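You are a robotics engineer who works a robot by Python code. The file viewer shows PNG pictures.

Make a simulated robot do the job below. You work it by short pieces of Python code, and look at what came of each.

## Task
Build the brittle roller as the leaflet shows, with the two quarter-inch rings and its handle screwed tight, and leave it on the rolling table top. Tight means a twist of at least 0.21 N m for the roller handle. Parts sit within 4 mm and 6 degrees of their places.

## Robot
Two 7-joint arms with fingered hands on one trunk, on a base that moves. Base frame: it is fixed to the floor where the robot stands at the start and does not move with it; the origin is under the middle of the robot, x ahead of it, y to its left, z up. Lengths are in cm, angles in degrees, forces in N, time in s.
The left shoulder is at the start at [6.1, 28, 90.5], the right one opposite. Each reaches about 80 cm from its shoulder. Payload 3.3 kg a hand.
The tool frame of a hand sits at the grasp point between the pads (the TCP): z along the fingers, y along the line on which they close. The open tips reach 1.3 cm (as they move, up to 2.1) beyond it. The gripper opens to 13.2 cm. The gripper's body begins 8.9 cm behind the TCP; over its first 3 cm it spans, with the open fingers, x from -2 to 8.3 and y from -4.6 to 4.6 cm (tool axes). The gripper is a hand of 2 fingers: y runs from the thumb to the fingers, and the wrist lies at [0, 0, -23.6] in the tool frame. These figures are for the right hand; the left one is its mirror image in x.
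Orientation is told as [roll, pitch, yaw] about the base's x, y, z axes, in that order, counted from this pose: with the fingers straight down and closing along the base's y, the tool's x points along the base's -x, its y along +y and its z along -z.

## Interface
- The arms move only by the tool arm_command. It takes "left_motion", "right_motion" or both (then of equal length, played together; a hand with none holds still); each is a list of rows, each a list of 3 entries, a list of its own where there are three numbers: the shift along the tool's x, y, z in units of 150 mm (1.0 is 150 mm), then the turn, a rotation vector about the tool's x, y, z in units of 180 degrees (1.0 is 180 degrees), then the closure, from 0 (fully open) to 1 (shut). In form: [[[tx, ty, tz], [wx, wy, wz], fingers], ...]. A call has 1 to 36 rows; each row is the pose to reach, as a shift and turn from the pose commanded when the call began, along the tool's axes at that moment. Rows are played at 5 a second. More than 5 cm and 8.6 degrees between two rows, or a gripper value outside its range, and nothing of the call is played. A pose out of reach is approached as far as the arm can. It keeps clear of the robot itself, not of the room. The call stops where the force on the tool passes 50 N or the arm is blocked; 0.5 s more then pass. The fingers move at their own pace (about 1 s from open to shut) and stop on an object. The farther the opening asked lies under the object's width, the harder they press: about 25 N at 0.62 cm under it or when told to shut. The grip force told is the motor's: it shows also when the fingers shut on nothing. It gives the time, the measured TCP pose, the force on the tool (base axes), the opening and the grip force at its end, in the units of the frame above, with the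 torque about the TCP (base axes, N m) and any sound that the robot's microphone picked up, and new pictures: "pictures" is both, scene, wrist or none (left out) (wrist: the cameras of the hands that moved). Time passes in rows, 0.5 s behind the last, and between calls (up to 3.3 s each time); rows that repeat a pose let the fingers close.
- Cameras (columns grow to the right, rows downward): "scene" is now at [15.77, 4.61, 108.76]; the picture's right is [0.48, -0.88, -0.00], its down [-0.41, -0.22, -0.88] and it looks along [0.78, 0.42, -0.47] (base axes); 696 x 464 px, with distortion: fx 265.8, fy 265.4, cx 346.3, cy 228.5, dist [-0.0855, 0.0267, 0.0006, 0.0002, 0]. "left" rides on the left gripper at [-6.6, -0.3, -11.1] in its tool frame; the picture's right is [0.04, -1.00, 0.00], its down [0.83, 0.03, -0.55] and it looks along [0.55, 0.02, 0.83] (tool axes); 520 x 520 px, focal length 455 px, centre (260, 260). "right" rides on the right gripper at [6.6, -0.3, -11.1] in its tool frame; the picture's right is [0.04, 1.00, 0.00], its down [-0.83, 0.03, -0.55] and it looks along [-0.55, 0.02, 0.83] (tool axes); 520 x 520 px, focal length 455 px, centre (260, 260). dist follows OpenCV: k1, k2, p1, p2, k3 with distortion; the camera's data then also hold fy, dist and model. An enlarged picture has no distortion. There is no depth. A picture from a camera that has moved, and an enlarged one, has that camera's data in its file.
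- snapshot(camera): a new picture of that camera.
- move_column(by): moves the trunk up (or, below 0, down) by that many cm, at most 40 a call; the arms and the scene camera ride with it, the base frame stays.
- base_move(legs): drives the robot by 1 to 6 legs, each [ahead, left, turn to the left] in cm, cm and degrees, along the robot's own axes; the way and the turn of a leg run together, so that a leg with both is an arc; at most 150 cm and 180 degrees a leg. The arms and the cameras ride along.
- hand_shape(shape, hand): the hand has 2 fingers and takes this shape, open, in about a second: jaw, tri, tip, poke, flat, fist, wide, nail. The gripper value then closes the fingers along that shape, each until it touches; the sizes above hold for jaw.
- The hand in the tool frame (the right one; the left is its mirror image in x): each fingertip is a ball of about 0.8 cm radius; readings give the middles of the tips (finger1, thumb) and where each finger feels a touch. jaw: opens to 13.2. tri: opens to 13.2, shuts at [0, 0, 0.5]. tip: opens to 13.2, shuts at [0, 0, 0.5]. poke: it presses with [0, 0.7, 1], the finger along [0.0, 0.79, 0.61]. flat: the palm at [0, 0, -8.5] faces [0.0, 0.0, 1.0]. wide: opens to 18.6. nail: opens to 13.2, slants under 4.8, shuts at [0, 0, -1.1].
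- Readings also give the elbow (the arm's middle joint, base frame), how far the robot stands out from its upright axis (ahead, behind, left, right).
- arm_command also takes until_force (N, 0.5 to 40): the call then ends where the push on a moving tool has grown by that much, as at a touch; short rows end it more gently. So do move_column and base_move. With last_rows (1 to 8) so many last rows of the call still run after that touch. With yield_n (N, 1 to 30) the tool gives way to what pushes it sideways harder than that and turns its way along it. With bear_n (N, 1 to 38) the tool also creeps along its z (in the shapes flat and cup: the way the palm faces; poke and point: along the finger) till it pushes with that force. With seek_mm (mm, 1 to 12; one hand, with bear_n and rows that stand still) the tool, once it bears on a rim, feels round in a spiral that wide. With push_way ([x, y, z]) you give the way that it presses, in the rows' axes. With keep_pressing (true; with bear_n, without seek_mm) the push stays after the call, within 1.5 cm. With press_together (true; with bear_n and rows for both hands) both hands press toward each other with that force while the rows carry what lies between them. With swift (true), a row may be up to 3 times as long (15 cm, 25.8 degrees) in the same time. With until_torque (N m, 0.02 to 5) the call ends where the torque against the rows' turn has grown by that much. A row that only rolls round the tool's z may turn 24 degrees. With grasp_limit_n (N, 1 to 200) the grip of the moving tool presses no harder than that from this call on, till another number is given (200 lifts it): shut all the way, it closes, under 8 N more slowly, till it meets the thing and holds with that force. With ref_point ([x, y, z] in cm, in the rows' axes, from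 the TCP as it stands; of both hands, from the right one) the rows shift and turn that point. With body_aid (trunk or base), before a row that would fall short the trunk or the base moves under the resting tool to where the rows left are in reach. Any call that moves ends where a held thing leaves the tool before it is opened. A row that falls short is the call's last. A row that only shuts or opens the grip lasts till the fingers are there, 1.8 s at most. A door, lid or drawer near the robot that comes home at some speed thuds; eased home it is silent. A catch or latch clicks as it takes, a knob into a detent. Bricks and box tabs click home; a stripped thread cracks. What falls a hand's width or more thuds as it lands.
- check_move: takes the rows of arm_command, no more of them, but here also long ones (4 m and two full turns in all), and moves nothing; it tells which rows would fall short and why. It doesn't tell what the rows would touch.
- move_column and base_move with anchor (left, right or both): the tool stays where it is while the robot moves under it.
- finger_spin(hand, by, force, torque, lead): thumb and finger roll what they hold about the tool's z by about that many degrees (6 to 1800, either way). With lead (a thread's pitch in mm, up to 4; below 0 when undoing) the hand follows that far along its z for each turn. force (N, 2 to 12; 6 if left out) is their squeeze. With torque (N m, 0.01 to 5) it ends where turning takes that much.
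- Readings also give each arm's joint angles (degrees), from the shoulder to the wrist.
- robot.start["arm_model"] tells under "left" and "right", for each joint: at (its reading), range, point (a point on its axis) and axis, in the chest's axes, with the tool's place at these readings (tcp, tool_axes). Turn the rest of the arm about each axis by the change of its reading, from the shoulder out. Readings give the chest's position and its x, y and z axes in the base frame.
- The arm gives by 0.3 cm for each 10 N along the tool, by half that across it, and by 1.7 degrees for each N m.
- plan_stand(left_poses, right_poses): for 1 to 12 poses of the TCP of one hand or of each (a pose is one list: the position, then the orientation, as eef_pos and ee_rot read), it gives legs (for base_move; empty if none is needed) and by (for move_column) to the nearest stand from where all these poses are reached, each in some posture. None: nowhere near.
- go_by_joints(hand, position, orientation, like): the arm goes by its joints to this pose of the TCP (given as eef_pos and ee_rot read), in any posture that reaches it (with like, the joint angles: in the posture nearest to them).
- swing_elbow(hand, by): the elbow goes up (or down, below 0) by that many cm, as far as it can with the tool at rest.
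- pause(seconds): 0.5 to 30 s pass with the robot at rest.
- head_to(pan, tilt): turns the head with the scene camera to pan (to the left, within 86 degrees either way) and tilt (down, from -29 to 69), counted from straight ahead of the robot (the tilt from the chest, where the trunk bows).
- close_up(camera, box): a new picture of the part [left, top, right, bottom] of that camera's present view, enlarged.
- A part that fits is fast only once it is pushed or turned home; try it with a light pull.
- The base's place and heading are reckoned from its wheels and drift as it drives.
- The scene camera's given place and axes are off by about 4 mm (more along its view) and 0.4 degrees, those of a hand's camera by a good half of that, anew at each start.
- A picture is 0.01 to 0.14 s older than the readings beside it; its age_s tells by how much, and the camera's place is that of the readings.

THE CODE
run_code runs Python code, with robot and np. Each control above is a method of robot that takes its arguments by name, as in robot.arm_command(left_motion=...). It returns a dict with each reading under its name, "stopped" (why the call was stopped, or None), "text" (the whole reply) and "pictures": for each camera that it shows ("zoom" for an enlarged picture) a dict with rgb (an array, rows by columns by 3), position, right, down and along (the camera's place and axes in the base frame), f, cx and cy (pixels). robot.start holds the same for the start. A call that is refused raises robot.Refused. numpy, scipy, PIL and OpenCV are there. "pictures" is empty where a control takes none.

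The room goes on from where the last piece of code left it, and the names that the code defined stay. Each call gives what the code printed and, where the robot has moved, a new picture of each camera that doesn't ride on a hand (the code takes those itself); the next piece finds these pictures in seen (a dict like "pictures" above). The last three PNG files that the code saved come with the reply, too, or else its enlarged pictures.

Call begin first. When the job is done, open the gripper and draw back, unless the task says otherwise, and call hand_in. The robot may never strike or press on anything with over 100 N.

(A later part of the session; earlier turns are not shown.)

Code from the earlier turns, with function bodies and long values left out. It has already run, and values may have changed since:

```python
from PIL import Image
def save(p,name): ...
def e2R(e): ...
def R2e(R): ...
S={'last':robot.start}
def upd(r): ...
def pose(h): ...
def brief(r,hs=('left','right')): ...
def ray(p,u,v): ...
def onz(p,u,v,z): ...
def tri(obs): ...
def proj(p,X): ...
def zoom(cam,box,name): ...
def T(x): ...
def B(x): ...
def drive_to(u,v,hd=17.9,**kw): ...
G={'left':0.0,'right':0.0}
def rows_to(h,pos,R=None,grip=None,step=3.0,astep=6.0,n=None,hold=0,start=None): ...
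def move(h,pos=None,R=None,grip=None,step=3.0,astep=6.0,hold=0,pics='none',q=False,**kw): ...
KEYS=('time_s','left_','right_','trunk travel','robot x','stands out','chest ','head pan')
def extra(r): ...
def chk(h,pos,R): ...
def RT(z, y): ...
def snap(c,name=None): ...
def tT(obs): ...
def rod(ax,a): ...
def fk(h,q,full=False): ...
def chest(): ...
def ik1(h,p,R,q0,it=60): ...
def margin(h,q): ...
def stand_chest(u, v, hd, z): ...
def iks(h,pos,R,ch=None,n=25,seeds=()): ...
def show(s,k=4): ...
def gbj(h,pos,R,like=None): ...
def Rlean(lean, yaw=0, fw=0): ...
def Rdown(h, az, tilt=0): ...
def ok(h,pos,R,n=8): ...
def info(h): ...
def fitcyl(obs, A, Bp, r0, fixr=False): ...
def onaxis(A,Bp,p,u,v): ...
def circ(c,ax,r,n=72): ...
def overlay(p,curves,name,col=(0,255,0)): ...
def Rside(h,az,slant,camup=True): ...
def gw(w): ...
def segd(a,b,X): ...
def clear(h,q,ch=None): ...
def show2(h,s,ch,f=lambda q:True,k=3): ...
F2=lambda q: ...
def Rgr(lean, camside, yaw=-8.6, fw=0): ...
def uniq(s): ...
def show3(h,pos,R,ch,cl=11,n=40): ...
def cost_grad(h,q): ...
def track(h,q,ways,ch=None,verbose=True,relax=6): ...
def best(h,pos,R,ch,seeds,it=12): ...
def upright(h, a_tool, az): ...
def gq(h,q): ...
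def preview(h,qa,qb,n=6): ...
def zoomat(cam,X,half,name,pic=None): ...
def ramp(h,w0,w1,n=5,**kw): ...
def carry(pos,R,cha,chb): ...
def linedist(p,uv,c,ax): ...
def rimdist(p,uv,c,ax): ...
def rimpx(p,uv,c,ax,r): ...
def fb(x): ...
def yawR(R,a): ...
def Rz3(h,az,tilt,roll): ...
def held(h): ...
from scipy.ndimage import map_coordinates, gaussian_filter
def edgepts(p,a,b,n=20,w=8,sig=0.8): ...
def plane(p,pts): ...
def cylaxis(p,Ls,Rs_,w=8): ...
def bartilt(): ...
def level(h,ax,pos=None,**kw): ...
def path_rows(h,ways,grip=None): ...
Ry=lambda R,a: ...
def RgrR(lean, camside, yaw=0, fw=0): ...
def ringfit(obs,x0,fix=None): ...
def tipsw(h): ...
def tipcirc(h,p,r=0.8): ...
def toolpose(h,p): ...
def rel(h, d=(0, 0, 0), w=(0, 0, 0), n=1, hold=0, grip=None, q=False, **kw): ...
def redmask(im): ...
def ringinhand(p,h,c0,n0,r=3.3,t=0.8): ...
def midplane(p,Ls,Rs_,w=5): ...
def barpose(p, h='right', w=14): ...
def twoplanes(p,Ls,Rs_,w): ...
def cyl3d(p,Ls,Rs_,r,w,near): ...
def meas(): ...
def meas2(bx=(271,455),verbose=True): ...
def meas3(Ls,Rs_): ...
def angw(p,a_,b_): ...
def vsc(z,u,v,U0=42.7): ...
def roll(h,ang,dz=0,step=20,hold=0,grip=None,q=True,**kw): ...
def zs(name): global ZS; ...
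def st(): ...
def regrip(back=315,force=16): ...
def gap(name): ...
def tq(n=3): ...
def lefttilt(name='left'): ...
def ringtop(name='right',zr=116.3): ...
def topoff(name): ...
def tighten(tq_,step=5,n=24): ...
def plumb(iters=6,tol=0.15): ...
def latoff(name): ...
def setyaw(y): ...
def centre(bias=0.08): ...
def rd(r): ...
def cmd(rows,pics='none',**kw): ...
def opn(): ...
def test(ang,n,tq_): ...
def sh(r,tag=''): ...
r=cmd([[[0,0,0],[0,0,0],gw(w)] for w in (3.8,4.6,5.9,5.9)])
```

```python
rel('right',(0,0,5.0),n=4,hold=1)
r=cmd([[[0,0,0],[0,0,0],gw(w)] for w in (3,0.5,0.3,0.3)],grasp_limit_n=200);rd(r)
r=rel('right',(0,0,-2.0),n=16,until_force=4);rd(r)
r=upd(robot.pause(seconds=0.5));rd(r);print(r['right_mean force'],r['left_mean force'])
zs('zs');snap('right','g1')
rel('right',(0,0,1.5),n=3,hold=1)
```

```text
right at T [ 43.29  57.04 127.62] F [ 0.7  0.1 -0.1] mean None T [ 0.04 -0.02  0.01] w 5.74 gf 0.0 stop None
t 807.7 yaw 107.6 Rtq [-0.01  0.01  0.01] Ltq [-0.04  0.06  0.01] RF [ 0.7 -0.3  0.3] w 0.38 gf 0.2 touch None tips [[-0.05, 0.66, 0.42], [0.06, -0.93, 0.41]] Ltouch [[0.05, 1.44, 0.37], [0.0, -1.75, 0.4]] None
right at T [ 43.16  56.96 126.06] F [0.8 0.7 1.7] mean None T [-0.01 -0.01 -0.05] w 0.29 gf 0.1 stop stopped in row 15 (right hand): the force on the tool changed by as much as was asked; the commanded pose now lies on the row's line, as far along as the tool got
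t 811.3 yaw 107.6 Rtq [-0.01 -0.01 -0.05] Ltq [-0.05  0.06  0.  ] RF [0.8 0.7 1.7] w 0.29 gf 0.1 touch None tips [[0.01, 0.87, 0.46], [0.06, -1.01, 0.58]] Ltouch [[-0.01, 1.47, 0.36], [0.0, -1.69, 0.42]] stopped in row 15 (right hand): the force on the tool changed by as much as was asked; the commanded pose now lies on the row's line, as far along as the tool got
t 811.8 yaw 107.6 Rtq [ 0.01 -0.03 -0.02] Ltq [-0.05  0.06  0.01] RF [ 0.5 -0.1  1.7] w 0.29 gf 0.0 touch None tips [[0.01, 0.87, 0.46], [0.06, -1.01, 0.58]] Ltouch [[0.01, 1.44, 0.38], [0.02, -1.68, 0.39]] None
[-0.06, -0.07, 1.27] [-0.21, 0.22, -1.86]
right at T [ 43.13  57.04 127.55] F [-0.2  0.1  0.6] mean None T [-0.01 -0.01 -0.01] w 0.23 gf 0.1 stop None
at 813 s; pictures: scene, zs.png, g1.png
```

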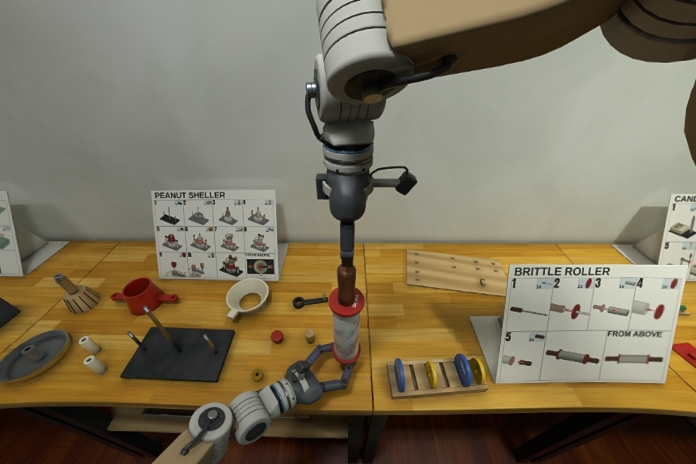

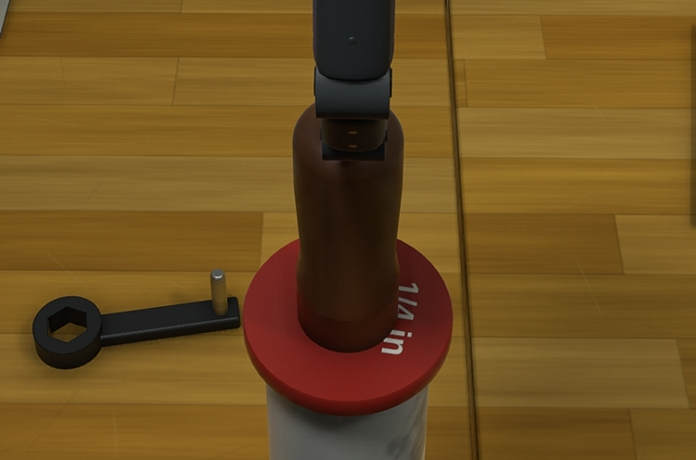

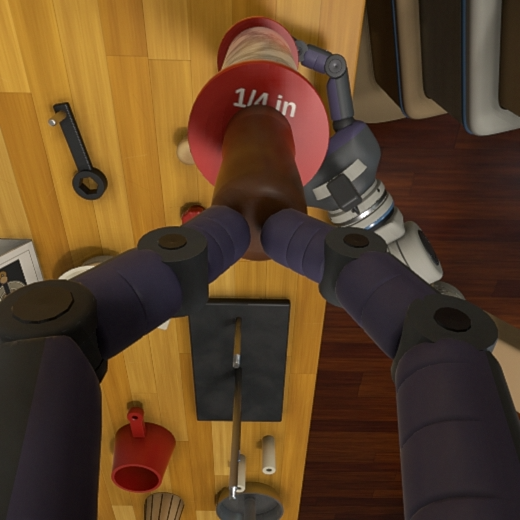

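```python
rel('right',(0,0,-1.3),n=4,hold=1)
r=cmd([[[0,0,0],[0,0,0],gw(0.3)]]*8,bear_n=7);rd(r);print(r['right_mean force'],r['left_mean force'],T(pose('right')[0]))
snap('right','g1')
rel('right',(0,0,1.5),n=3,hold=1)
r=cmd([[[0,0,0],[0,0,0],gw(w)] for w in (2,4,4.2,4.2)]);rd(r)
ringtop()
```

```text
right at T [ 43.08  57.02 126.18] F [-0.1 -1.1  0.8] mean None T [-0.03  0.01  0.02] w 0.23 gf 0.1 stop None
t 816.0 yaw 107.6 Rtq [-0.03  0.04  0.  ] Ltq [-0.03  0.04 -0.01] RF [ 0.6 -0.7  7.2] w 0.32 gf 0.1 touch None tips [[0.05, 0.77, 0.36], [0.06, -1.01, 0.58]] Ltouch [[0.0, 1.48, 0.47], [-0.01, -1.72, 0.34]] None
[-0.23, 0.01, 5.56] [0.37, -0.07, -2.35] [ 43.09893376  57.07605811 125.9       ]
right at T [ 43.2   56.89 127.03] F [-0.3  0.1  0.2] mean None T [-0.01 -0.02 -0.03] w 0.31 gf 0.1 stop None
t 818.9 yaw 107.6 Rtq [-0.02  0.02  0.01] Ltq [-0.02  0.02 -0.01] RF [ 0.4 -0.5  0.8] w 4.07 gf 0.0 touch None tips [[0.08, 2.89, 0.5], [-0.02, -2.93, 0.46]] Ltouch [[0.0, 1.47, 0.36], [0.03, -1.72, 0.46]] None
ring2 [ 43.15  57.07 116.3 ] r 3.25 n 64 rel right [0.02 0.23] rel left [ 0.13 -0.43]
at 819 s; pictures: scene, g1.png, right.png
```

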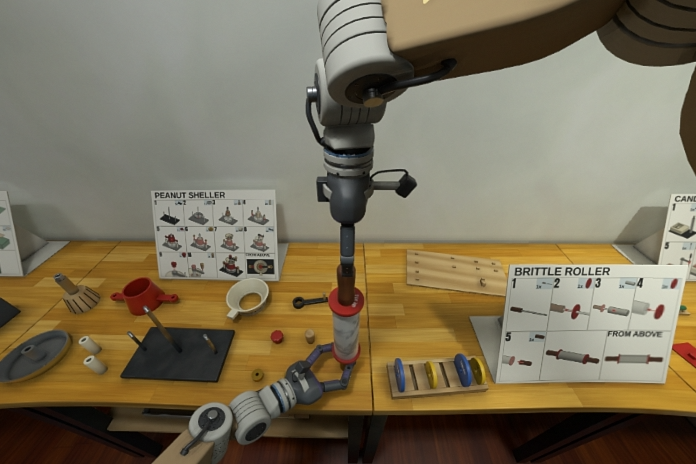

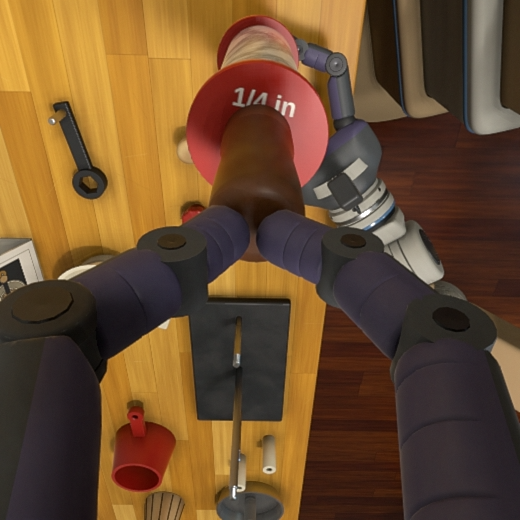

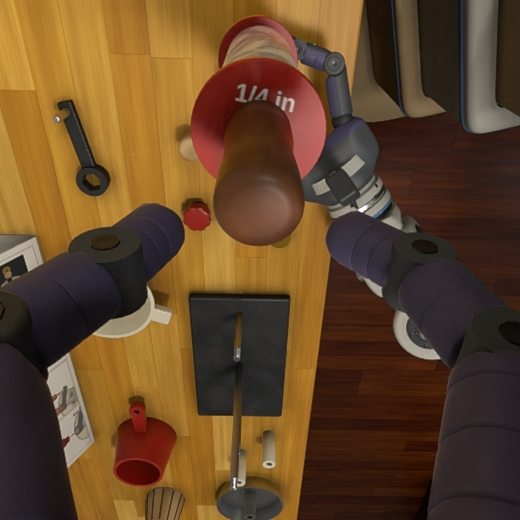

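```python
r=rel('right',(0,0.15,-8.0),n=8,hold=1,until_force=5)
r=rel('right',(0,0,-2.0),n=10,until_force=4);rd(r)
r=cmd([[[0,0,0],[0,0,0],gw(4.2)]]*8,bear_n=7);rd(r);print(r['right_mean force'],r['left_mean force'],T(pose('right')[0]))
snap('right','g1');zs('zs')
rel('right',(0,0,2.0),n=3,hold=1)
```

```text
right at T [ 43.2   57.19 119.1 ] F [ 1.  -0.7  0. ] mean None T [-0.01  0.01 -0.03] w 4.1 gf 0.1 stop None
right at T [ 43.15  57.22 117.51] F [-0.4  0.   1.2] mean None T [-0.    0.03 -0.05] w 4.12 gf 0.1 stop stopped in row 10 (right hand): the force on the tool changed by as much as was asked; the commanded pose now lies on the row's line, as far along as the tool got
t 825.1 yaw 107.6 Rtq [-0.    0.03 -0.05] Ltq [-0.03  0.02  0.  ] RF [-0.4  0.   1.2] w 4.12 gf 0.1 touch None tips [[0.08, 2.89, 0.5], [-0.02, -2.93, 0.46]] Ltouch [[-0.06, 1.52, 0.5], [0.05, -1.68, 0.36]] stopped in row 10 (right hand): the force on the tool changed by as much as was asked; the commanded pose now lies on the row's line, as far along as the tool got
t 826.8 yaw 107.7 Rtq [ 0.01  0.17 -0.01] Ltq [-0.02  0.02 -0.05] RF [-0.4  0.7  7.3] w 4.21 gf 0.2 touch None tips [[0.09, 2.88, 0.54], [-0.02, -2.93, 0.46]] Ltouch [[-0.05, 1.58, 0.42], [-0.11, -1.66, 0.35]] None
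[-0.53, -0.34, 5.79] [0.16, 0.25, -2.13] [ 43.02647026  57.04691978 117.43      ]
right at T [ 43.05  57.01 119.17] F [-0.4  0.1  0.5] mean None T [0.02 0.03 0.  ] w 4.2 gf 0.0 stop None
at 828 s; pictures: scene, g1.png, zs.png
```

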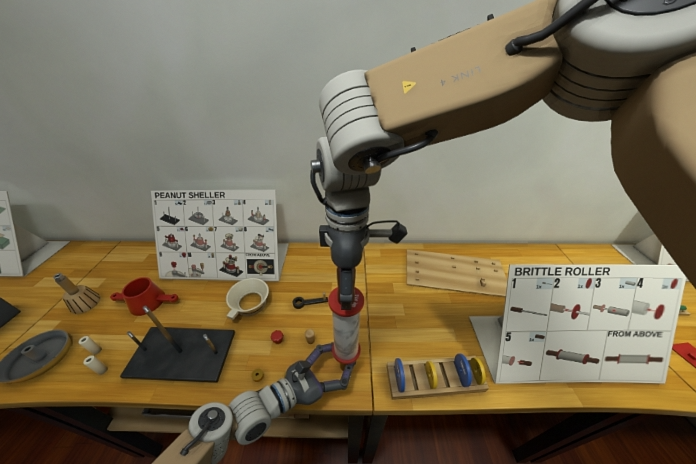

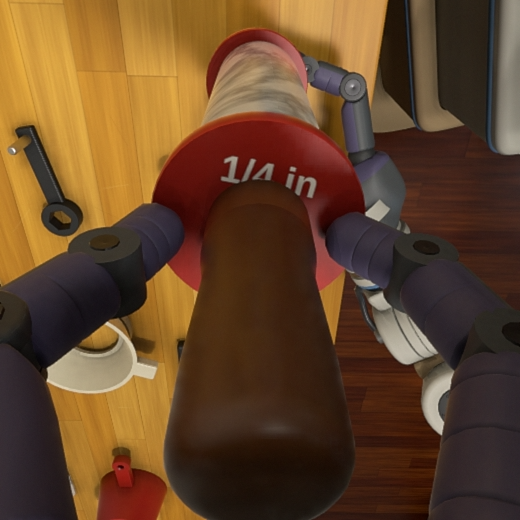

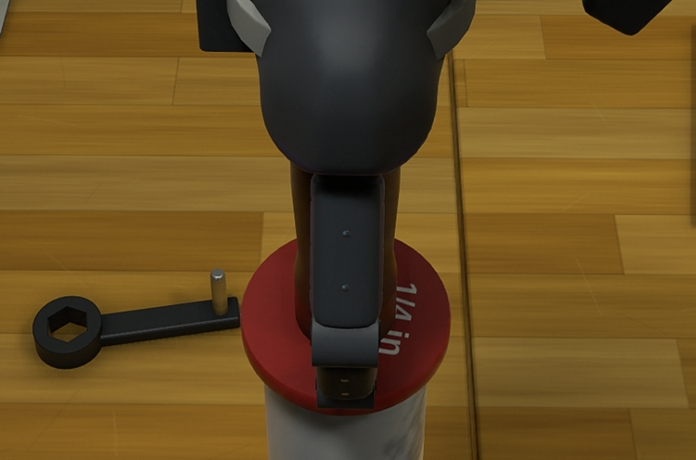

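```python
r=cmd([[[0,0,0],[0,0,0],gw(5.9)]]*2);
c,pt=ringtop();d=T(c-pt);print(d)
rel('right',(d[0],d[1]-0.1,0.6),n=2,hold=2)
zs('zs0')
r=cmd([[[0,0,0],[0,0,0],gw(2.0)]]*1,grasp_limit_n=200);rd(r)
r=upd(robot.pause(seconds=1.0));rd(r)
r=upd(robot.pause(seconds=1.0));rd(r)
snap('right','g1');zs('zs');
```

```text
ring2 [ 43.32  57.06 116.3 ] r 3.29 n 124 rel right [0.1  0.08] rel left [ 0.28 -0.45]
[ 0.10387556  0.08443748 -2.9686743 ]
right at T [ 43.31  57.06 119.77] F [-0.4  0.9 -0.8] mean [-0.2 -0.  -0.2] T [ 0.    0.   -0.02] w 5.86 gf 0.1 stop None
t 831.2 yaw 107.7 Rtq [-0.02  0.03  0.02] Ltq [-0.04  0.02  0.02] RF [ 1.  -0.4 -0.4] w 2.65 gf 21.0 touch None tips [[-0.04, 2.38, 0.57], [0.04, -2.23, 0.49]] Ltouch [[0.01, 1.56, 0.34], [0.03, -1.74, 0.45]] None
t 832.2 yaw 107.7 Rtq [0.01 0.03 0.02] Ltq [ 0.    0.   -0.03] RF [-0.6 -0.5 -1.1] w 2.74 gf 24.7 touch None tips [[-0.04, 2.38, 0.57], [0.0, -2.07, 0.51]] Ltouch [[-0.01, 1.49, 0.39], [-0.03, -1.69, 0.37]] None
t 833.2 yaw 107.7 Rtq [0.01 0.05 0.02] Ltq [-0.02 -0.03 -0.05] RF [ 0.1  0.3 -0.1] w 2.74 gf 24.7 touch None tips [[-0.04, 2.38, 0.57], [0.0, -2.07, 0.51]] Ltouch [[-0.02, 1.56, 0.43], [0.02, -1.67, 0.42]] None
at 833 s; pictures: scene, zs0.png, g1.png, zs.png
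```

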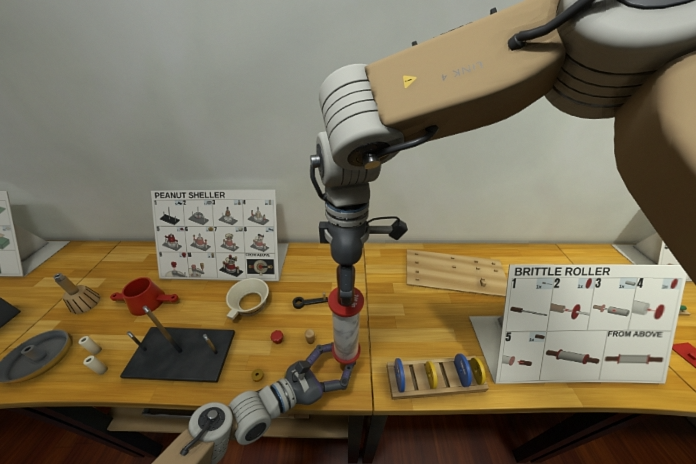

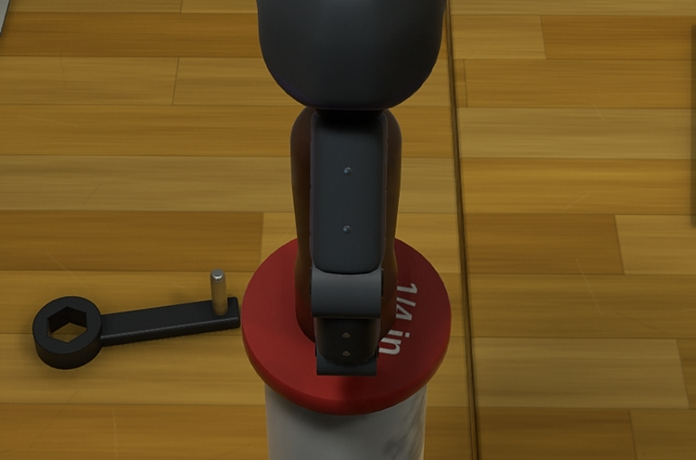

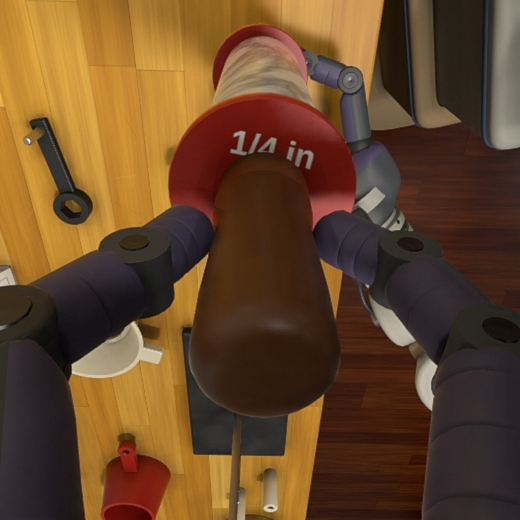

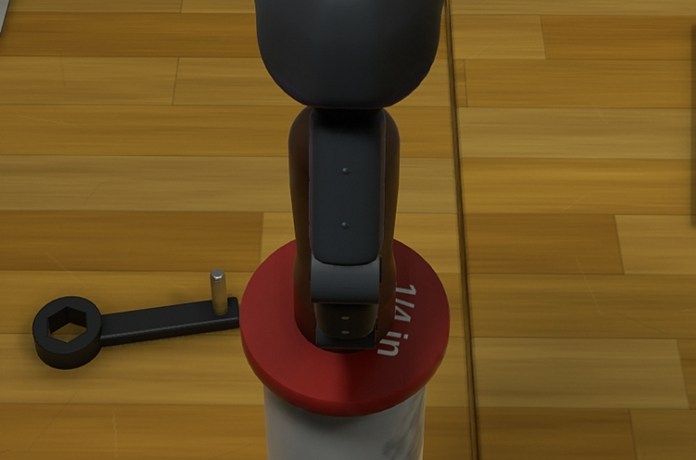

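```python
def tq(r,tag=''):
    print(tag,'yaw',r['right_ee_rot'][2],'Rz',r['right_ft_torque'][2],'Lz',r['left_ft_torque'][2],'RF',T(r['right_contact_force']).round(1),'w',r['right_grip_width'],'gf',r['right_grasp_force'],'tips',r['right_fingertips'],'touch',r.get('right_touch'),'Lt',r.get('left_touch'),r['stopped'])
    for l in r['text'].split('\n'):
        if not l.startswith(KEYS) and 'joints allow' not in l and not l.startswith('stopped'): print('   >',l)
for i in range(4):
    r=cmd([[[0,0,0],[0,0,4/180],gw(2.0)]]);tq(r)
snap('right','g1');zs('zs');
```

```text
yaw 104.2 Rz 0.11 Lz -0.07 RF [ 0.  -0.3  0.9] w 2.75 gf 25.0 tips [[-0.04, 2.38, 0.57], [0.0, -2.07, 0.51]] touch None Lt [[0.0, 1.47, 0.36], [-0.01, -1.69, 0.42]] None
 yaw 100.1 Rz 0.0 Lz -0.05 RF [-0.5  0.7  1.4] w 2.74 gf 25.3 tips [[-0.01, 2.41, 0.46], [0.01, -2.09, 0.4]] touch None Lt [[-0.02, 1.56, 0.42], [0.07, -1.72, 0.42]] None
 yaw 96.0 Rz 0.11 Lz -0.08 RF [ 0.  -0.9  2.2] w 2.75 gf 25.1 tips [[-0.01, 2.41, 0.46], [0.01, -1.99, 0.44]] touch None Lt [[-0.07, 1.55, 0.48], [-0.05, -1.7, 0.41]] None
 yaw 92.3 Rz 0.1 Lz -0.15 RF [-0.  -0.7  1.4] w 2.77 gf 24.8 tips [[-0.01, 2.41, 0.46], [0.01, -1.99, 0.44]] touch None Lt [[0.07, 1.43, 0.4], [-0.07, -1.62, 0.41]] None
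at 836 s; pictures: scene, g1.png, zs.png
```

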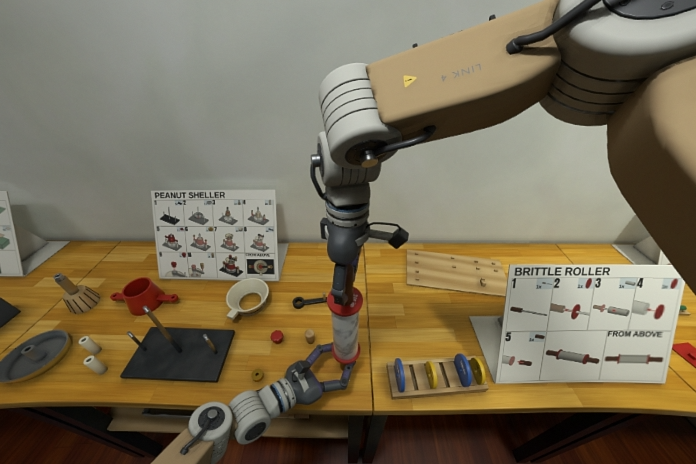

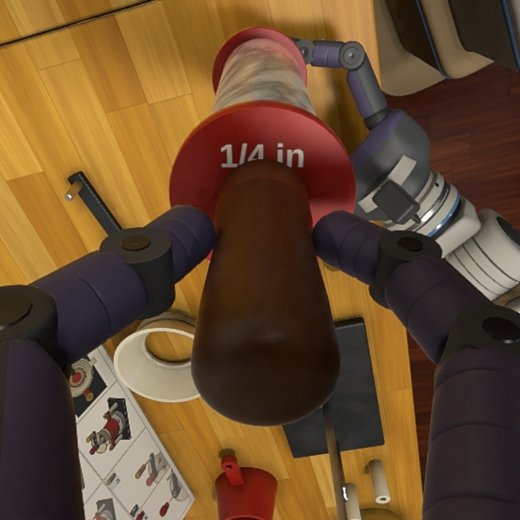

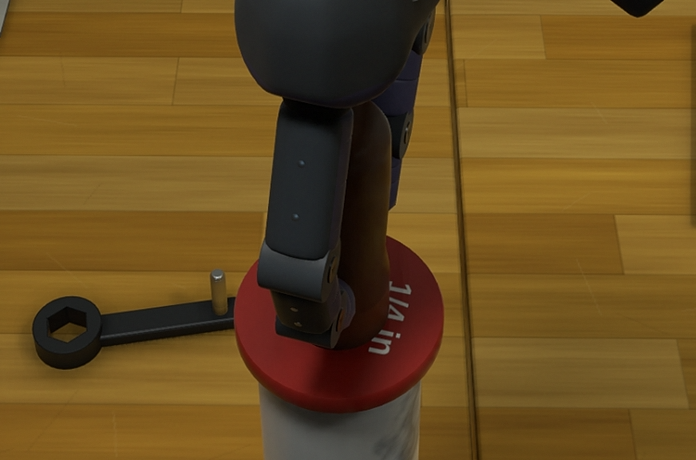

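```python
def grain(name):
    z=robot.close_up(camera='right',box=[180,260,350,430])['pictures']['zoom']['rgb'].astype(float)
    g=z[...,0];g=gaussian_filter(g,2.0)/ (gaussian_filter(g,22)+1)
    return np.clip((g-1)*1400+128,0,255).astype(np.uint8)
ga=grain('ga')
r=cmd([[[0,0,0],[0,0,0],gw(1.2)]]);tq(r)
for i in range(3):
    r=cmd([[[0,0,0],[0,0,4/180],gw(1.2)]]);tq(r)
gb=grain('gb')
r=cmd([[[0,0,0],[0,0,0],gw(2.2)]]);tq(r)
Image.fromarray(np.hstack([ga,gb])).save('gr.png');snap('right','g1');zs('zs');
```

```text
yaw 91.9 Rz 0.03 Lz -0.05 RF [ 0.3 -0.9  3. ] w 2.05 gf 0.0 tips [[-0.01, 2.47, 0.74], [0.06, -1.98, 0.54]] touch None Lt [[0.03, 1.45, 0.44], [-0.02, -1.7, 0.36]] None
 yaw 87.8 Rz 0.04 Lz -0.03 RF [-0.  -0.1  2.1] w 1.93 gf 0.1 tips [[-0.01, 2.47, 0.74], [0.06, -1.98, 0.54]] touch None Lt [[0.0, 1.53, 0.32], [0.05, -1.59, 0.38]] None
 yaw 84.1 Rz 0.06 Lz -0.04 RF [-0.7 -0.2  0.2] w 2.01 gf 25.2 tips [[-0.03, 2.37, 0.74], [0.02, -1.91, 0.56]] touch None Lt [[-0.03, 1.54, 0.39], [0.06, -1.59, 0.39]] None
 yaw 79.9 Rz 0.02 Lz -0.05 RF [-1.2 -1.1  0.5] w 2.1 gf 24.8 tips [[0.05, 2.25, 0.62], [-0.04, -1.68, 0.59]] touch None Lt [[-0.01, 1.47, 0.42], [0.04, -1.67, 0.43]] None
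 yaw 79.7 Rz 0.03 Lz -0.04 RF [ 0.2  0.6 -1.3] w 2.25 gf 0.1 tips [[-0.01, 2.06, 0.58], [-0.06, -2.01, 0.55]] touch None Lt [[0.03, 1.44, 0.4], [0.01, -1.56, 0.36]] None
at 839 s; pictures: scene, gr.png, g1.png, zs.png
```

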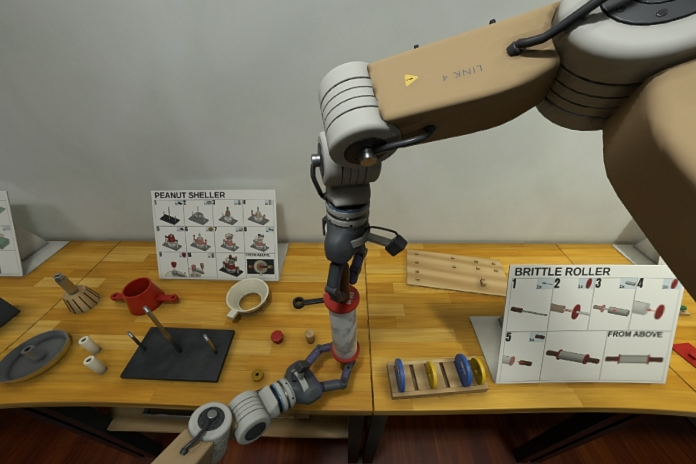

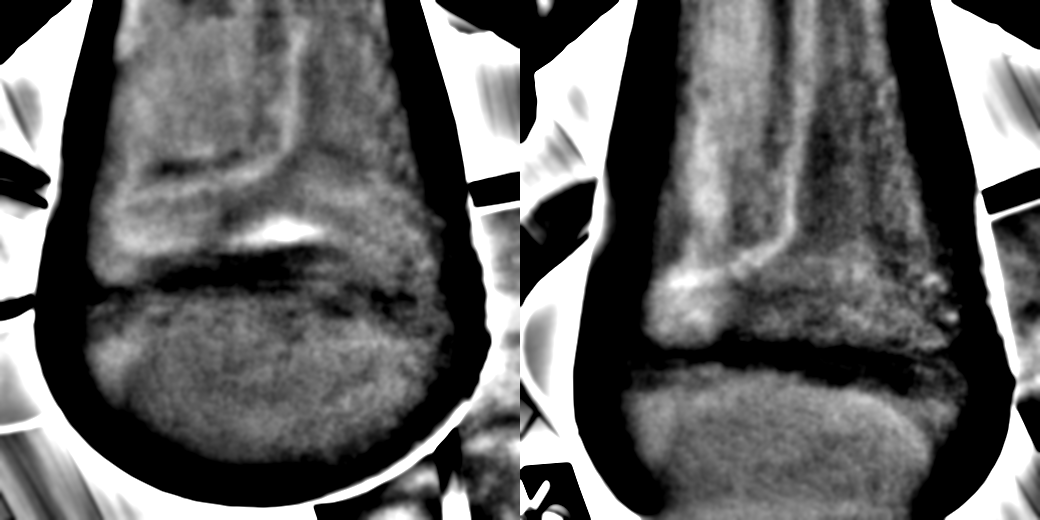

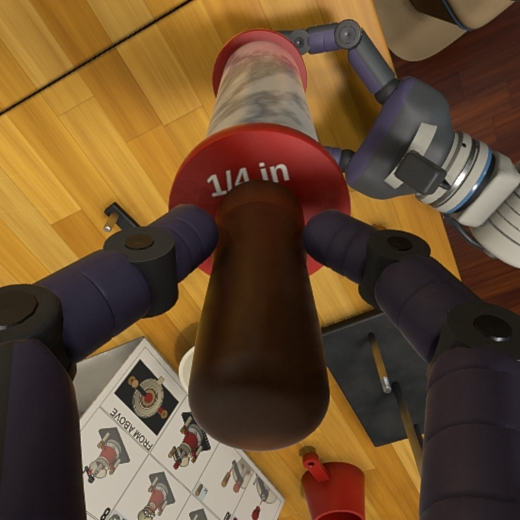

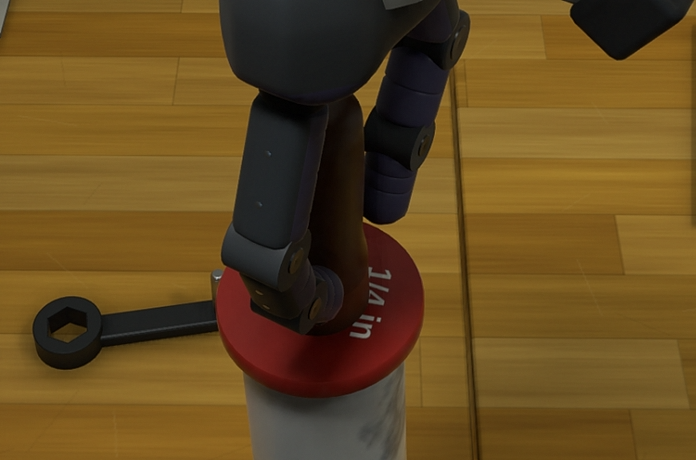

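```python
r=cmd([[[0,0,0],[0,0,0],gw(w)] for w in (2.8,3.4,4.2,5.2,6.5)]);tq(r)
upd(robot.pause(seconds=1.0))
ringtop('r0')
rel('right',(0,0,9.0),n=6,hold=2)
plumb();st()
```

```text
yaw 79.7 Rz -0.03 Lz -0.01 RF [-0.2  0.2  0.3] w 6.46 gf 0.1 tips [[0.0, 3.99, 0.52], [-0.09, -4.06, 0.57]] touch None Lt [[-0.04, 1.48, 0.38], [-0.01, -1.68, 0.39]] None
ring2 [ 43.05  57.09 116.3 ] r 3.24 n 115 rel right [-0.17  0.04] rel left [-0.04 -0.49]
right at T [ 43.21  57.06 128.75] F [ 0.5  0.2 -0.1] mean [-0.1 -0.  -0.1] T [-0.   -0.01  0.  ] w 6.48 gf 0.1 stop None
ring2 [ 43.19  57.04 116.3 ] r 3.26 n 86 rel right [-0.09 -0.  ] rel left [ 0.11 -0.55]
R [ 43.21  57.06 128.75] yaw [0.1, -0.2, 79.7] j7 35.6 F [ 0.5  0.2 -0.1] Tq [-0.   -0.01  0.  ] | L F [ 0.5 -0.8 -2.1] Tq [-0.04  0.01  0.  ] w 6.48 None
   > right joints allow a turn about the tool's z of: [140.0, -230.0]
at 845 s; pictures: scene, r0.png, right.png
```

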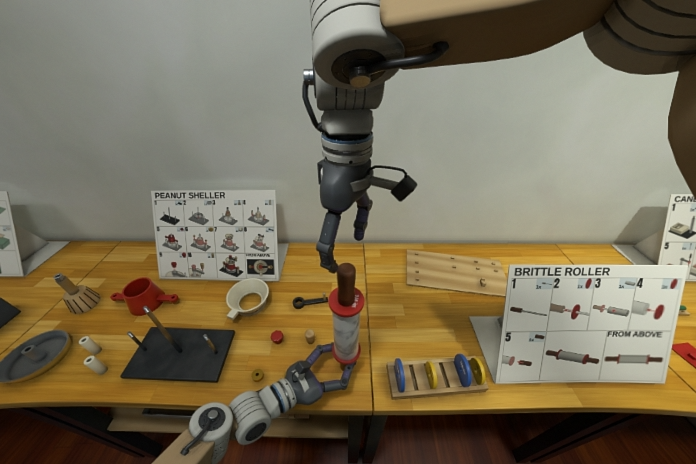

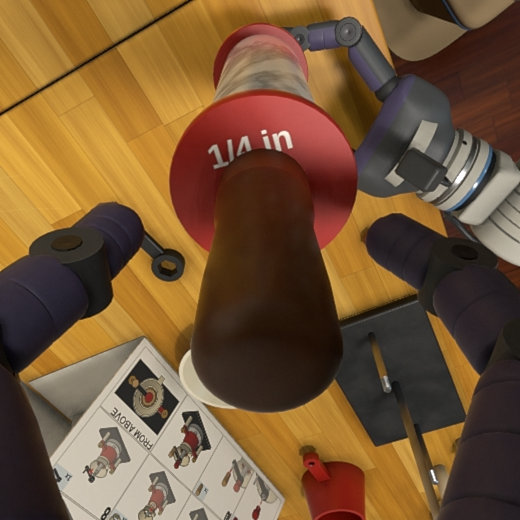

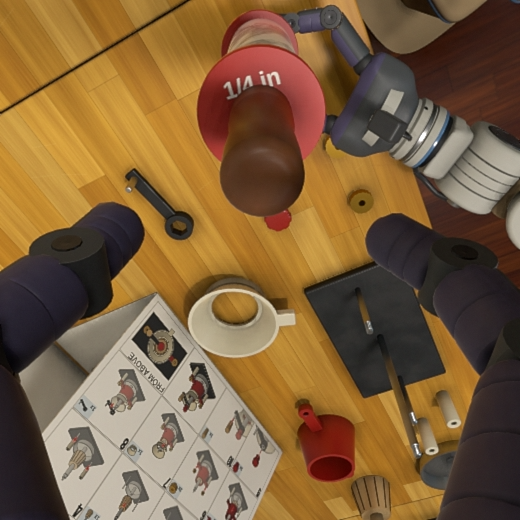

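```python
print(pose('right')[1].round(2))
```

```text
[[-0.18 -0.98 -0.  ]
 [-0.98  0.18  0.  ]
 [-0.    0.   -1.  ]]
at 845 s; pictures: none, as the robot has not moved
```

```python
Rt=Rdown('right',0,0)
print(R2e(Rt))
q=S['last']['right_joint angles']
ways=[(B([41,42,130]),pose('right')[1]),(B([39.5,38,118]),Rt),(B([39.5,38,104]),Rt),(B([39.5,38,96]),Rt)]
track('right',q,ways)
```

```text
[ 0.   0.  17.9]
   [ 41.  42. 130.] m17 err0.0 cl 29.0 [ 149.   27. -125.  112.  -67.   45.   33.] elbow [ 30.  23. 162.]
   [ 40.  38. 118.] m15 err0.0 cl 22.2 [ 132.   38. -124.  129.  -66.   21.  101.] elbow [ 35.  19. 155.]
   [ 40.  38. 104.] m15 err0.0 cl 18.6 [ 103.   38. -123.  122.  -63.   -4.   96.] elbow [ 40.  20. 144.]
   [40. 38. 96.] m22 err0.0 cl 17.4 [  86.   37. -120.  111.  -60.  -14.   87.] elbow [ 40.  21. 137.]
at 845 s; pictures: none, as the robot has not moved
```

```python
move('right',B([41,44,130]),pose('right')[1])
move('right',B([39.5,38,118]),Rt,grip=gw(4.0))
move('right',B([39.5,38,104]),Rt,hold=2)
p=snap('right','r0')
```

```text
right at T [ 41.07  43.96 129.98] err [ 0.07 -0.04 -0.02] aerr 0.0 F [-0.1 -0.7 -0.6] w 6.48 gf 0.1 stop None
   > right joints allow a turn about the tool's z of: [140.0, -210.0]
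right at T [ 39.44  38.08 117.94] err [-0.06  0.08 -0.06] aerr 0.2 F [-0.8  0.1  0.7] w 3.83 gf 0.0 stop None
   > right joints allow a turn about the tool's z of: [70.0, -270.0]
right at T [ 39.74  37.93 104.1 ] err [ 0.24 -0.07  0.1 ] aerr 0.2 F [ 0.4 -1.   1.2] w 3.83 gf 0.1 stop None
   > right joints allow a turn about the tool's z of: [80.0, -270.0]
at 851 s; pictures: scene, r0.png
```

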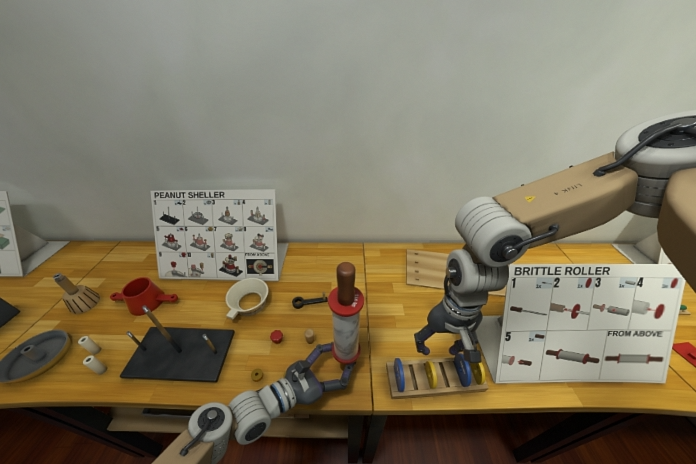

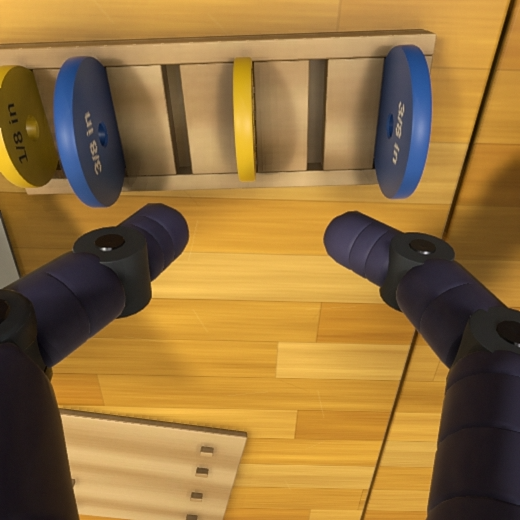

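```python
c=T(onz(p,244,119,92.4));print(c,T(onz(p,244,57,93)),T(onz(p,247,182,93)))
move('right',B([c[0]-0.25,c[1],99]),Rt,grip=gw(3.0),hold=1)
p=snap('right','r0');
```

```text
[39.71024352 37.00762211 92.4       ] [36.7482461  36.95682572 93.        ] [42.8207404  37.25702888 93.        ]
right at T [39.27 36.99 98.9 ] err [-0.19 -0.02 -0.1 ] aerr 0.3 F [ 0.2 -0.7 -0.6] w 2.98 gf 0.1 stop None
   > right joints allow a turn about the tool's z of: [80.0, -260.0]
at 852 s; pictures: scene, r0.png
```

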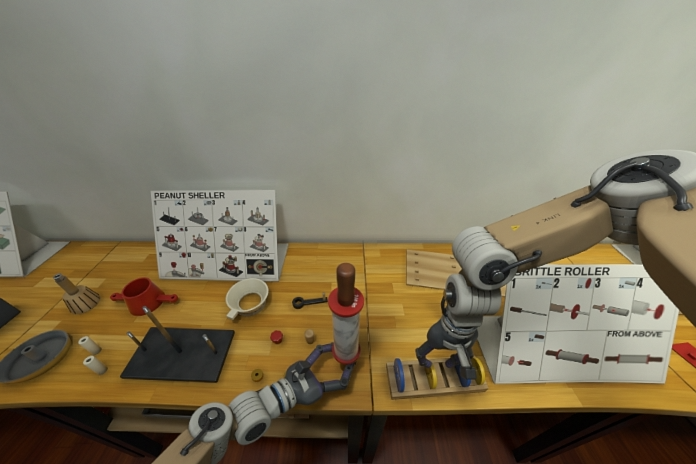

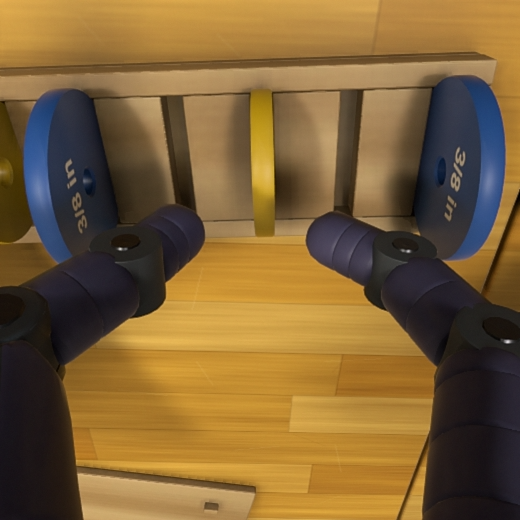

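```python
rel('right',(0.2,0,-4.2),n=6,hold=1,until_force=5)
r=cmd([[[0,0,0],[0,0,0],gw(w)] for w in (2.2,1.5)],grasp_limit_n=12);rd(r)
r=cmd([[[0,0,0],[0,0,0],1.0]]*3,grasp_limit_n=12);rd(r)
r=upd(robot.pause(seconds=0.5));rd(r)
snap('right','g1')
r=cmd([[[0,0,0],[0,0,0],gw(w)] for w in (0.8,1.5,2.2,3.0)]);rd(r)
rel('right',(0,0,6),n=4,hold=1);snap('right','r0');
```

```text
right at T [39.51 37.   94.6 ] F [-0.2  0.1 -0.2] mean None T [-0.    0.02  0.  ] w 2.98 gf 0.0 stop None
t 855.9 yaw 18.1 Rtq [ 0.02 -0.02  0.01] Ltq [-0.03  0.02  0.05] RF [-0.   0.5  0.3] w 1.62 gf 0.0 touch None tips [[0.05, 1.09, 0.33], [-0.01, -1.19, 0.28]] Ltouch [[-0.01, 1.38, 0.37], [-0.01, -1.74, 0.38]] None
t 857.0 yaw 18.1 Rtq [0.   0.01 0.04] Ltq [-0.01  0.03  0.  ] RF [-0.3  0.2  3.4] w 0.0 gf 11.9 touch None tips [[0.07, 1.36, 0.71], [-0.07, -1.0, 0.59]] Ltouch [[-0.05, 1.29, 0.37], [0.06, -1.72, 0.41]] None
t 857.5 yaw 18.1 Rtq [0.01 0.01 0.03] Ltq [ 0.    0.04 -0.02] RF [0.9 0.3 2. ] w 0.0 gf 11.7 touch None tips [[0.07, 1.36, 0.71], [0.13, -0.93, 0.61]] Ltouch [[-0.03, 1.42, 0.35], [0.03, -1.73, 0.4]] None
t 859.5 yaw 18.1 Rtq [ 0.01  0.03 -0.01] Ltq [-0.01  0.01  0.  ] RF [ 1.3  0.3 -0.1] w 2.9 gf 0.0 touch None tips [[0.04, 2.33, 0.53], [-0.07, -2.34, 0.47]] Ltouch [[0.0, 1.4, 0.44], [-0.08, -1.65, 0.38]] None
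right at T [ 39.54  37.14 100.8 ] F [0.4 0.1 0.1] mean None T [ 0.02  0.02 -0.05] w 2.93 gf 0.1 stop None
at 861 s; pictures: scene, g1.png, r0.png
```

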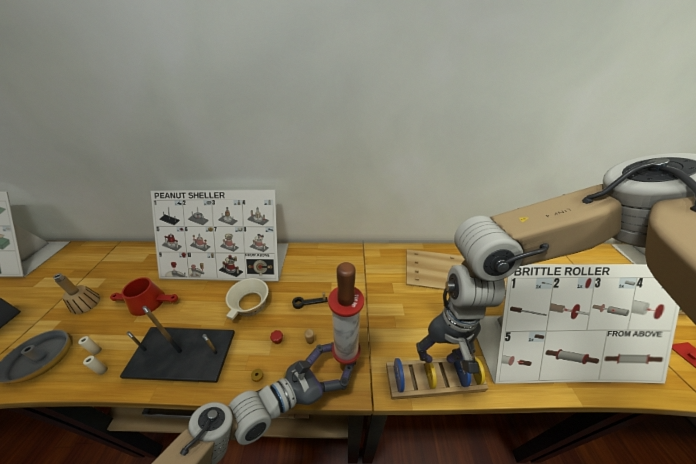

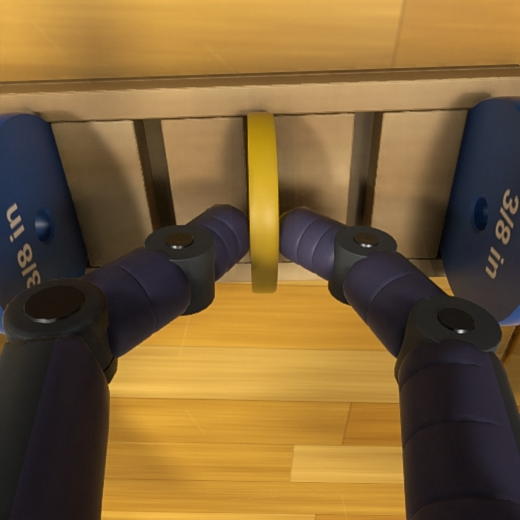

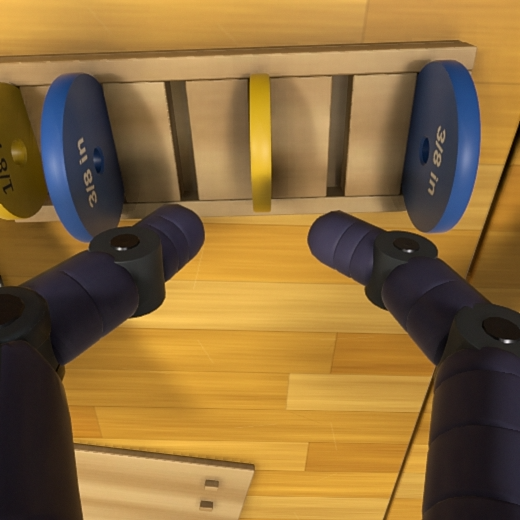

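```python
PT=B([39.52,37.05,94.7]);PU=B([39.52,37.05,101.5])
def ringtest(tag,lim=12):
    move('right',PU,Rt,grip=gw(3.0),hold=2,q=True)
    move('right',PT,Rt,step=1.2,hold=1,q=True,until_force=6)
    r=cmd([[[0,0,0],[0,0,0],gw(w)] for w in (2.2,1.6)],grasp_limit_n=lim)
    r=cmd([[[0,0,0],[0,0,0],1.0]]*3,grasp_limit_n=lim);sh(r,tag);print('   F',r['right_contact_force'],r['right_shape'])
    r=cmd([[[0,0,0],[0,0,0],gw(w)] for w in (0.8,1.5,2.2,3.0)])
    move('right',PU,Rt,hold=1,q=True)
move('right',PU,Rt,hold=1,q=True)
r=upd(robot.hand_shape(shape='tip',hand='right'));G['right']=0.0;sh(r,'tip')
ringtest('tip')
snap('right','r0');
```

```text
tip t 862.2 w 12.64 gf 0.1 tips [[0.01, 7.35, 0.56], [-0.01, -7.29, 0.53]] touch None None
tip t 869.3 w 0.0 gf 11.9 tips [[-0.02, 1.3, 0.6], [0.02, -0.92, 0.6]] touch None None
   F [0.3, 0.5, 0.8] tip
at 872 s; pictures: scene, r0.png
```

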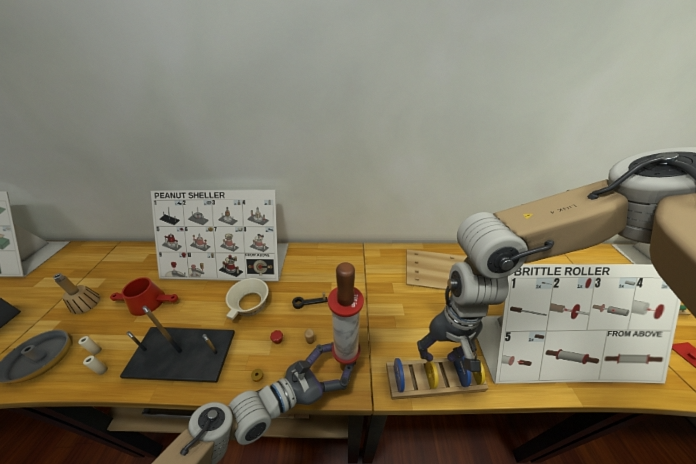

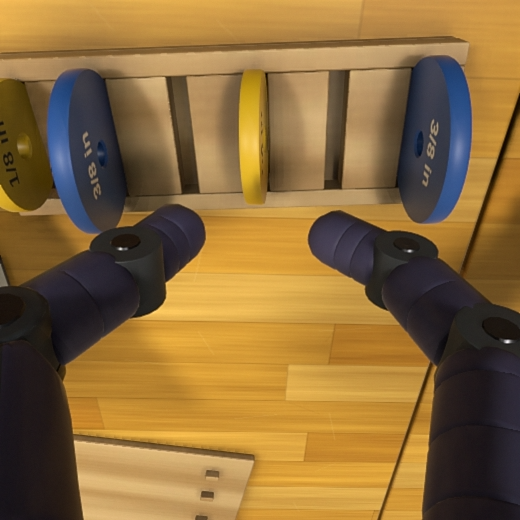

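```python
move('right',B([39.5,37,106]),Rt,hold=1,q=True)
try:
    r=upd(robot.finger_spin(hand='right',by=20,force=6));print(r['text'].split('\n')[0]);rd(r)
except robot.Refused as e: print('refused',e)
for s_ in ('nail','fist','flat','jaw'):
    r=upd(robot.hand_shape(shape=s_,hand='right'));G['right']=0.0;sh(r,s_)
ringtest('jaw',25)
snap('right','r0');
```

```text
time_s: 883.0
t 883.0 yaw 17.9 Rtq [0.   0.   0.05] Ltq [-0.04  0.04 -0.01] RF [-0.1  0.3 -1.1] w 0.0 gf 5.4 touch None tips [[0.01, 0.93, 0.63], [-0.04, -0.73, 0.49]] Ltouch [[0.01, 1.37, 0.4], [0.01, -1.75, 0.42]] the jaws are shut, and hold nothing
   > fingers rolled: 0.0
   > strokes: 0
nail t 883.9 w 12.63 gf 0.1 tips [[0.07, 7.17, 0.58], [0.04, -7.14, 0.57]] touch None None
fist t 885.5 w 0.0 gf 0.0 tips [[0.01, 0.63, 0.95], [-0.02, -0.49, 0.07]] touch None None
flat t 886.4 w 0.0 gf 0.0 tips [[-0.09, 3.52, 1.63], [-0.02, 2.18, 0.32]] touch None None
jaw t 887.3 w 13.19 gf 0.0 tips [[0.04, 6.96, 0.76], [-0.06, -6.83, 0.82]] touch None None
jaw t 895.9 w 0.0 gf 25.1 tips [[-0.04, 1.26, 0.72], [0.01, -0.92, 0.5]] touch None None
   F [0.8, 1.0, 2.0] jaw
at 899 s; pictures: scene, r0.png
```

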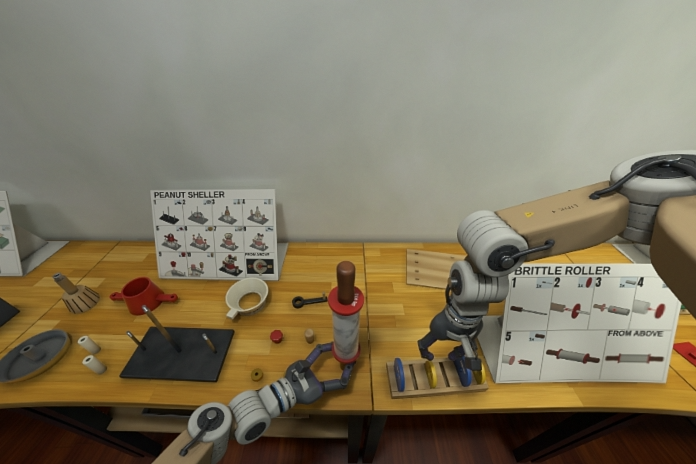

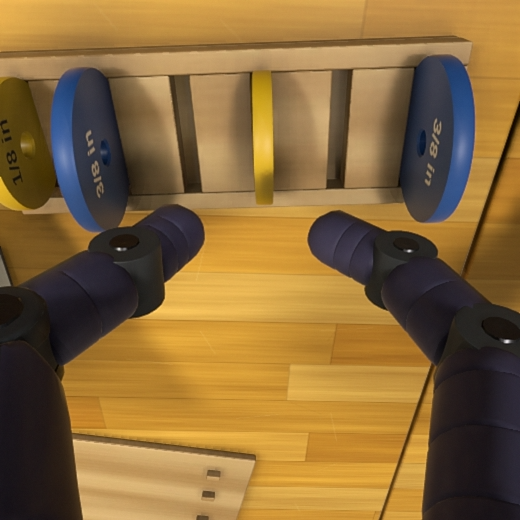

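```python
track('right',S['last']['right_joint angles'],[(B([51,39,104]),Rt),(B([51,39,89.5]),Rt)])
move('right',B([39.5,38,104]),Rt,grip=gw(0.6),q=True)
move('right',B([52,39,104]),Rt,q=True)
move('right',B([52,39,91]),Rt,hold=1,until_force=6)
r=rel('right',(0,0,-2.5),n=12,until_force=4)
r=cmd([[[0,0,0],[0,0,0],gw(0.6)]]*10,bear_n=10);rd(r);print(r['right_mean force'])
for k in range(3):
    r=cmd([[[-0.2*i/15,0,0],[0,0,0],gw(0.6)] for i in range(1,4)],bear_n=10);rd(r);print(T(pose('right')[0]).round(2))
snap('right','g1')
rel('right',(0,0,4),n=4,hold=1)
```

```text
[ 51.  39. 104.] m20 err0.0 cl 17.0 [ 100.   31. -122.   88.  -64.   10.   73.] elbow [ 41.  24. 143.]
   [51. 39. 90.] m22 err0.0 cl 17.9 [  75.   25. -116.   65.  -55.    1.   59.] elbow [ 40.  27. 131.]
right at T [52.13 39.15 91.16] err [0.13 0.15 0.16] aerr 0.5 F [-0.3  0.3 -0.4] w 0.76 gf 0.0 stop None
   > right joints allow a turn about the tool's z of: [130.0, -250.0]
right at T [52.14 39.02 89.43] F [-0.2 -0.3  3. ] mean None T [-0.05  0.01 -0.03] w 0.61 gf 0.0 stop stopped in row 10 (right hand): the force on the tool changed by as much as was asked; the commanded pose now lies on the row's line, as far along as the tool got
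t 912.0 yaw 18.0 Rtq [-0.08  0.07 -0.04] Ltq [-0.02  0.02 -0.03] RF [-0.8 -1.7 10.3] w 0.45 gf 0.1 touch [[0.22, 0.86, 1.59], [0.25, -1.31, 1.54]] tips [[-0.01, 1.08, 0.58], [-0.03, -1.14, 0.5]] Ltouch [[0.01, 1.49, 0.42], [-0.01, -1.7, 0.4]] None
[0.18, -1.55, 9.48]
t 913.0 yaw 17.9 Rtq [-0.08  0.05 -0.03] Ltq [0.02 0.   0.01] RF [-4.5 -0.8 11.5] w 0.6 gf 0.1 touch [[0.09, 0.98, 1.46], [0.09, -1.31, 1.37]] tips [[-0.01, 1.08, 0.58], [0.06, -1.21, 0.47]] Ltouch [[0.04, 1.51, 0.52], [-0.02, -1.67, 0.37]] None
[52.53 39.22 89.47]
t 914.0 yaw 17.9 Rtq [-0.04  0.09  0.  ] Ltq [ 0.01 -0.01  0.02] RF [-2.9  0.8 10.6] w 0.59 gf 0.0 touch [[0.03, 1.06, 1.48], [0.11, -1.33, 1.46]] tips [[0.03, 1.2, 0.55], [0.06, -1.21, 0.47]] Ltouch [[-0.02, 1.53, 0.31], [-0.02, -1.73, 0.46]] None
[53.2  39.12 89.48]
t 915.0 yaw 17.9 Rtq [-0.07  0.05  0.01] Ltq [0.02 0.   0.  ] RF [-3.3 -0.2 11.5] w 0.65 gf 0.0 touch [[0.06, 0.94, 1.36], [0.11, -1.28, 1.41]] tips [[0.01, 1.05, 0.47], [0.03, -1.12, 0.47]] Ltouch [[0.0, 1.44, 0.53], [0.0, -1.67, 0.44]] None
[53.76 39.26 89.43]
right at T [53.84 39.06 93.07] F [-0.5 -1.2 -0.9] mean None T [ 0.01 -0.    0.  ] w 0.59 gf 0.1 stop None
at 916 s; pictures: scene, g1.png
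```

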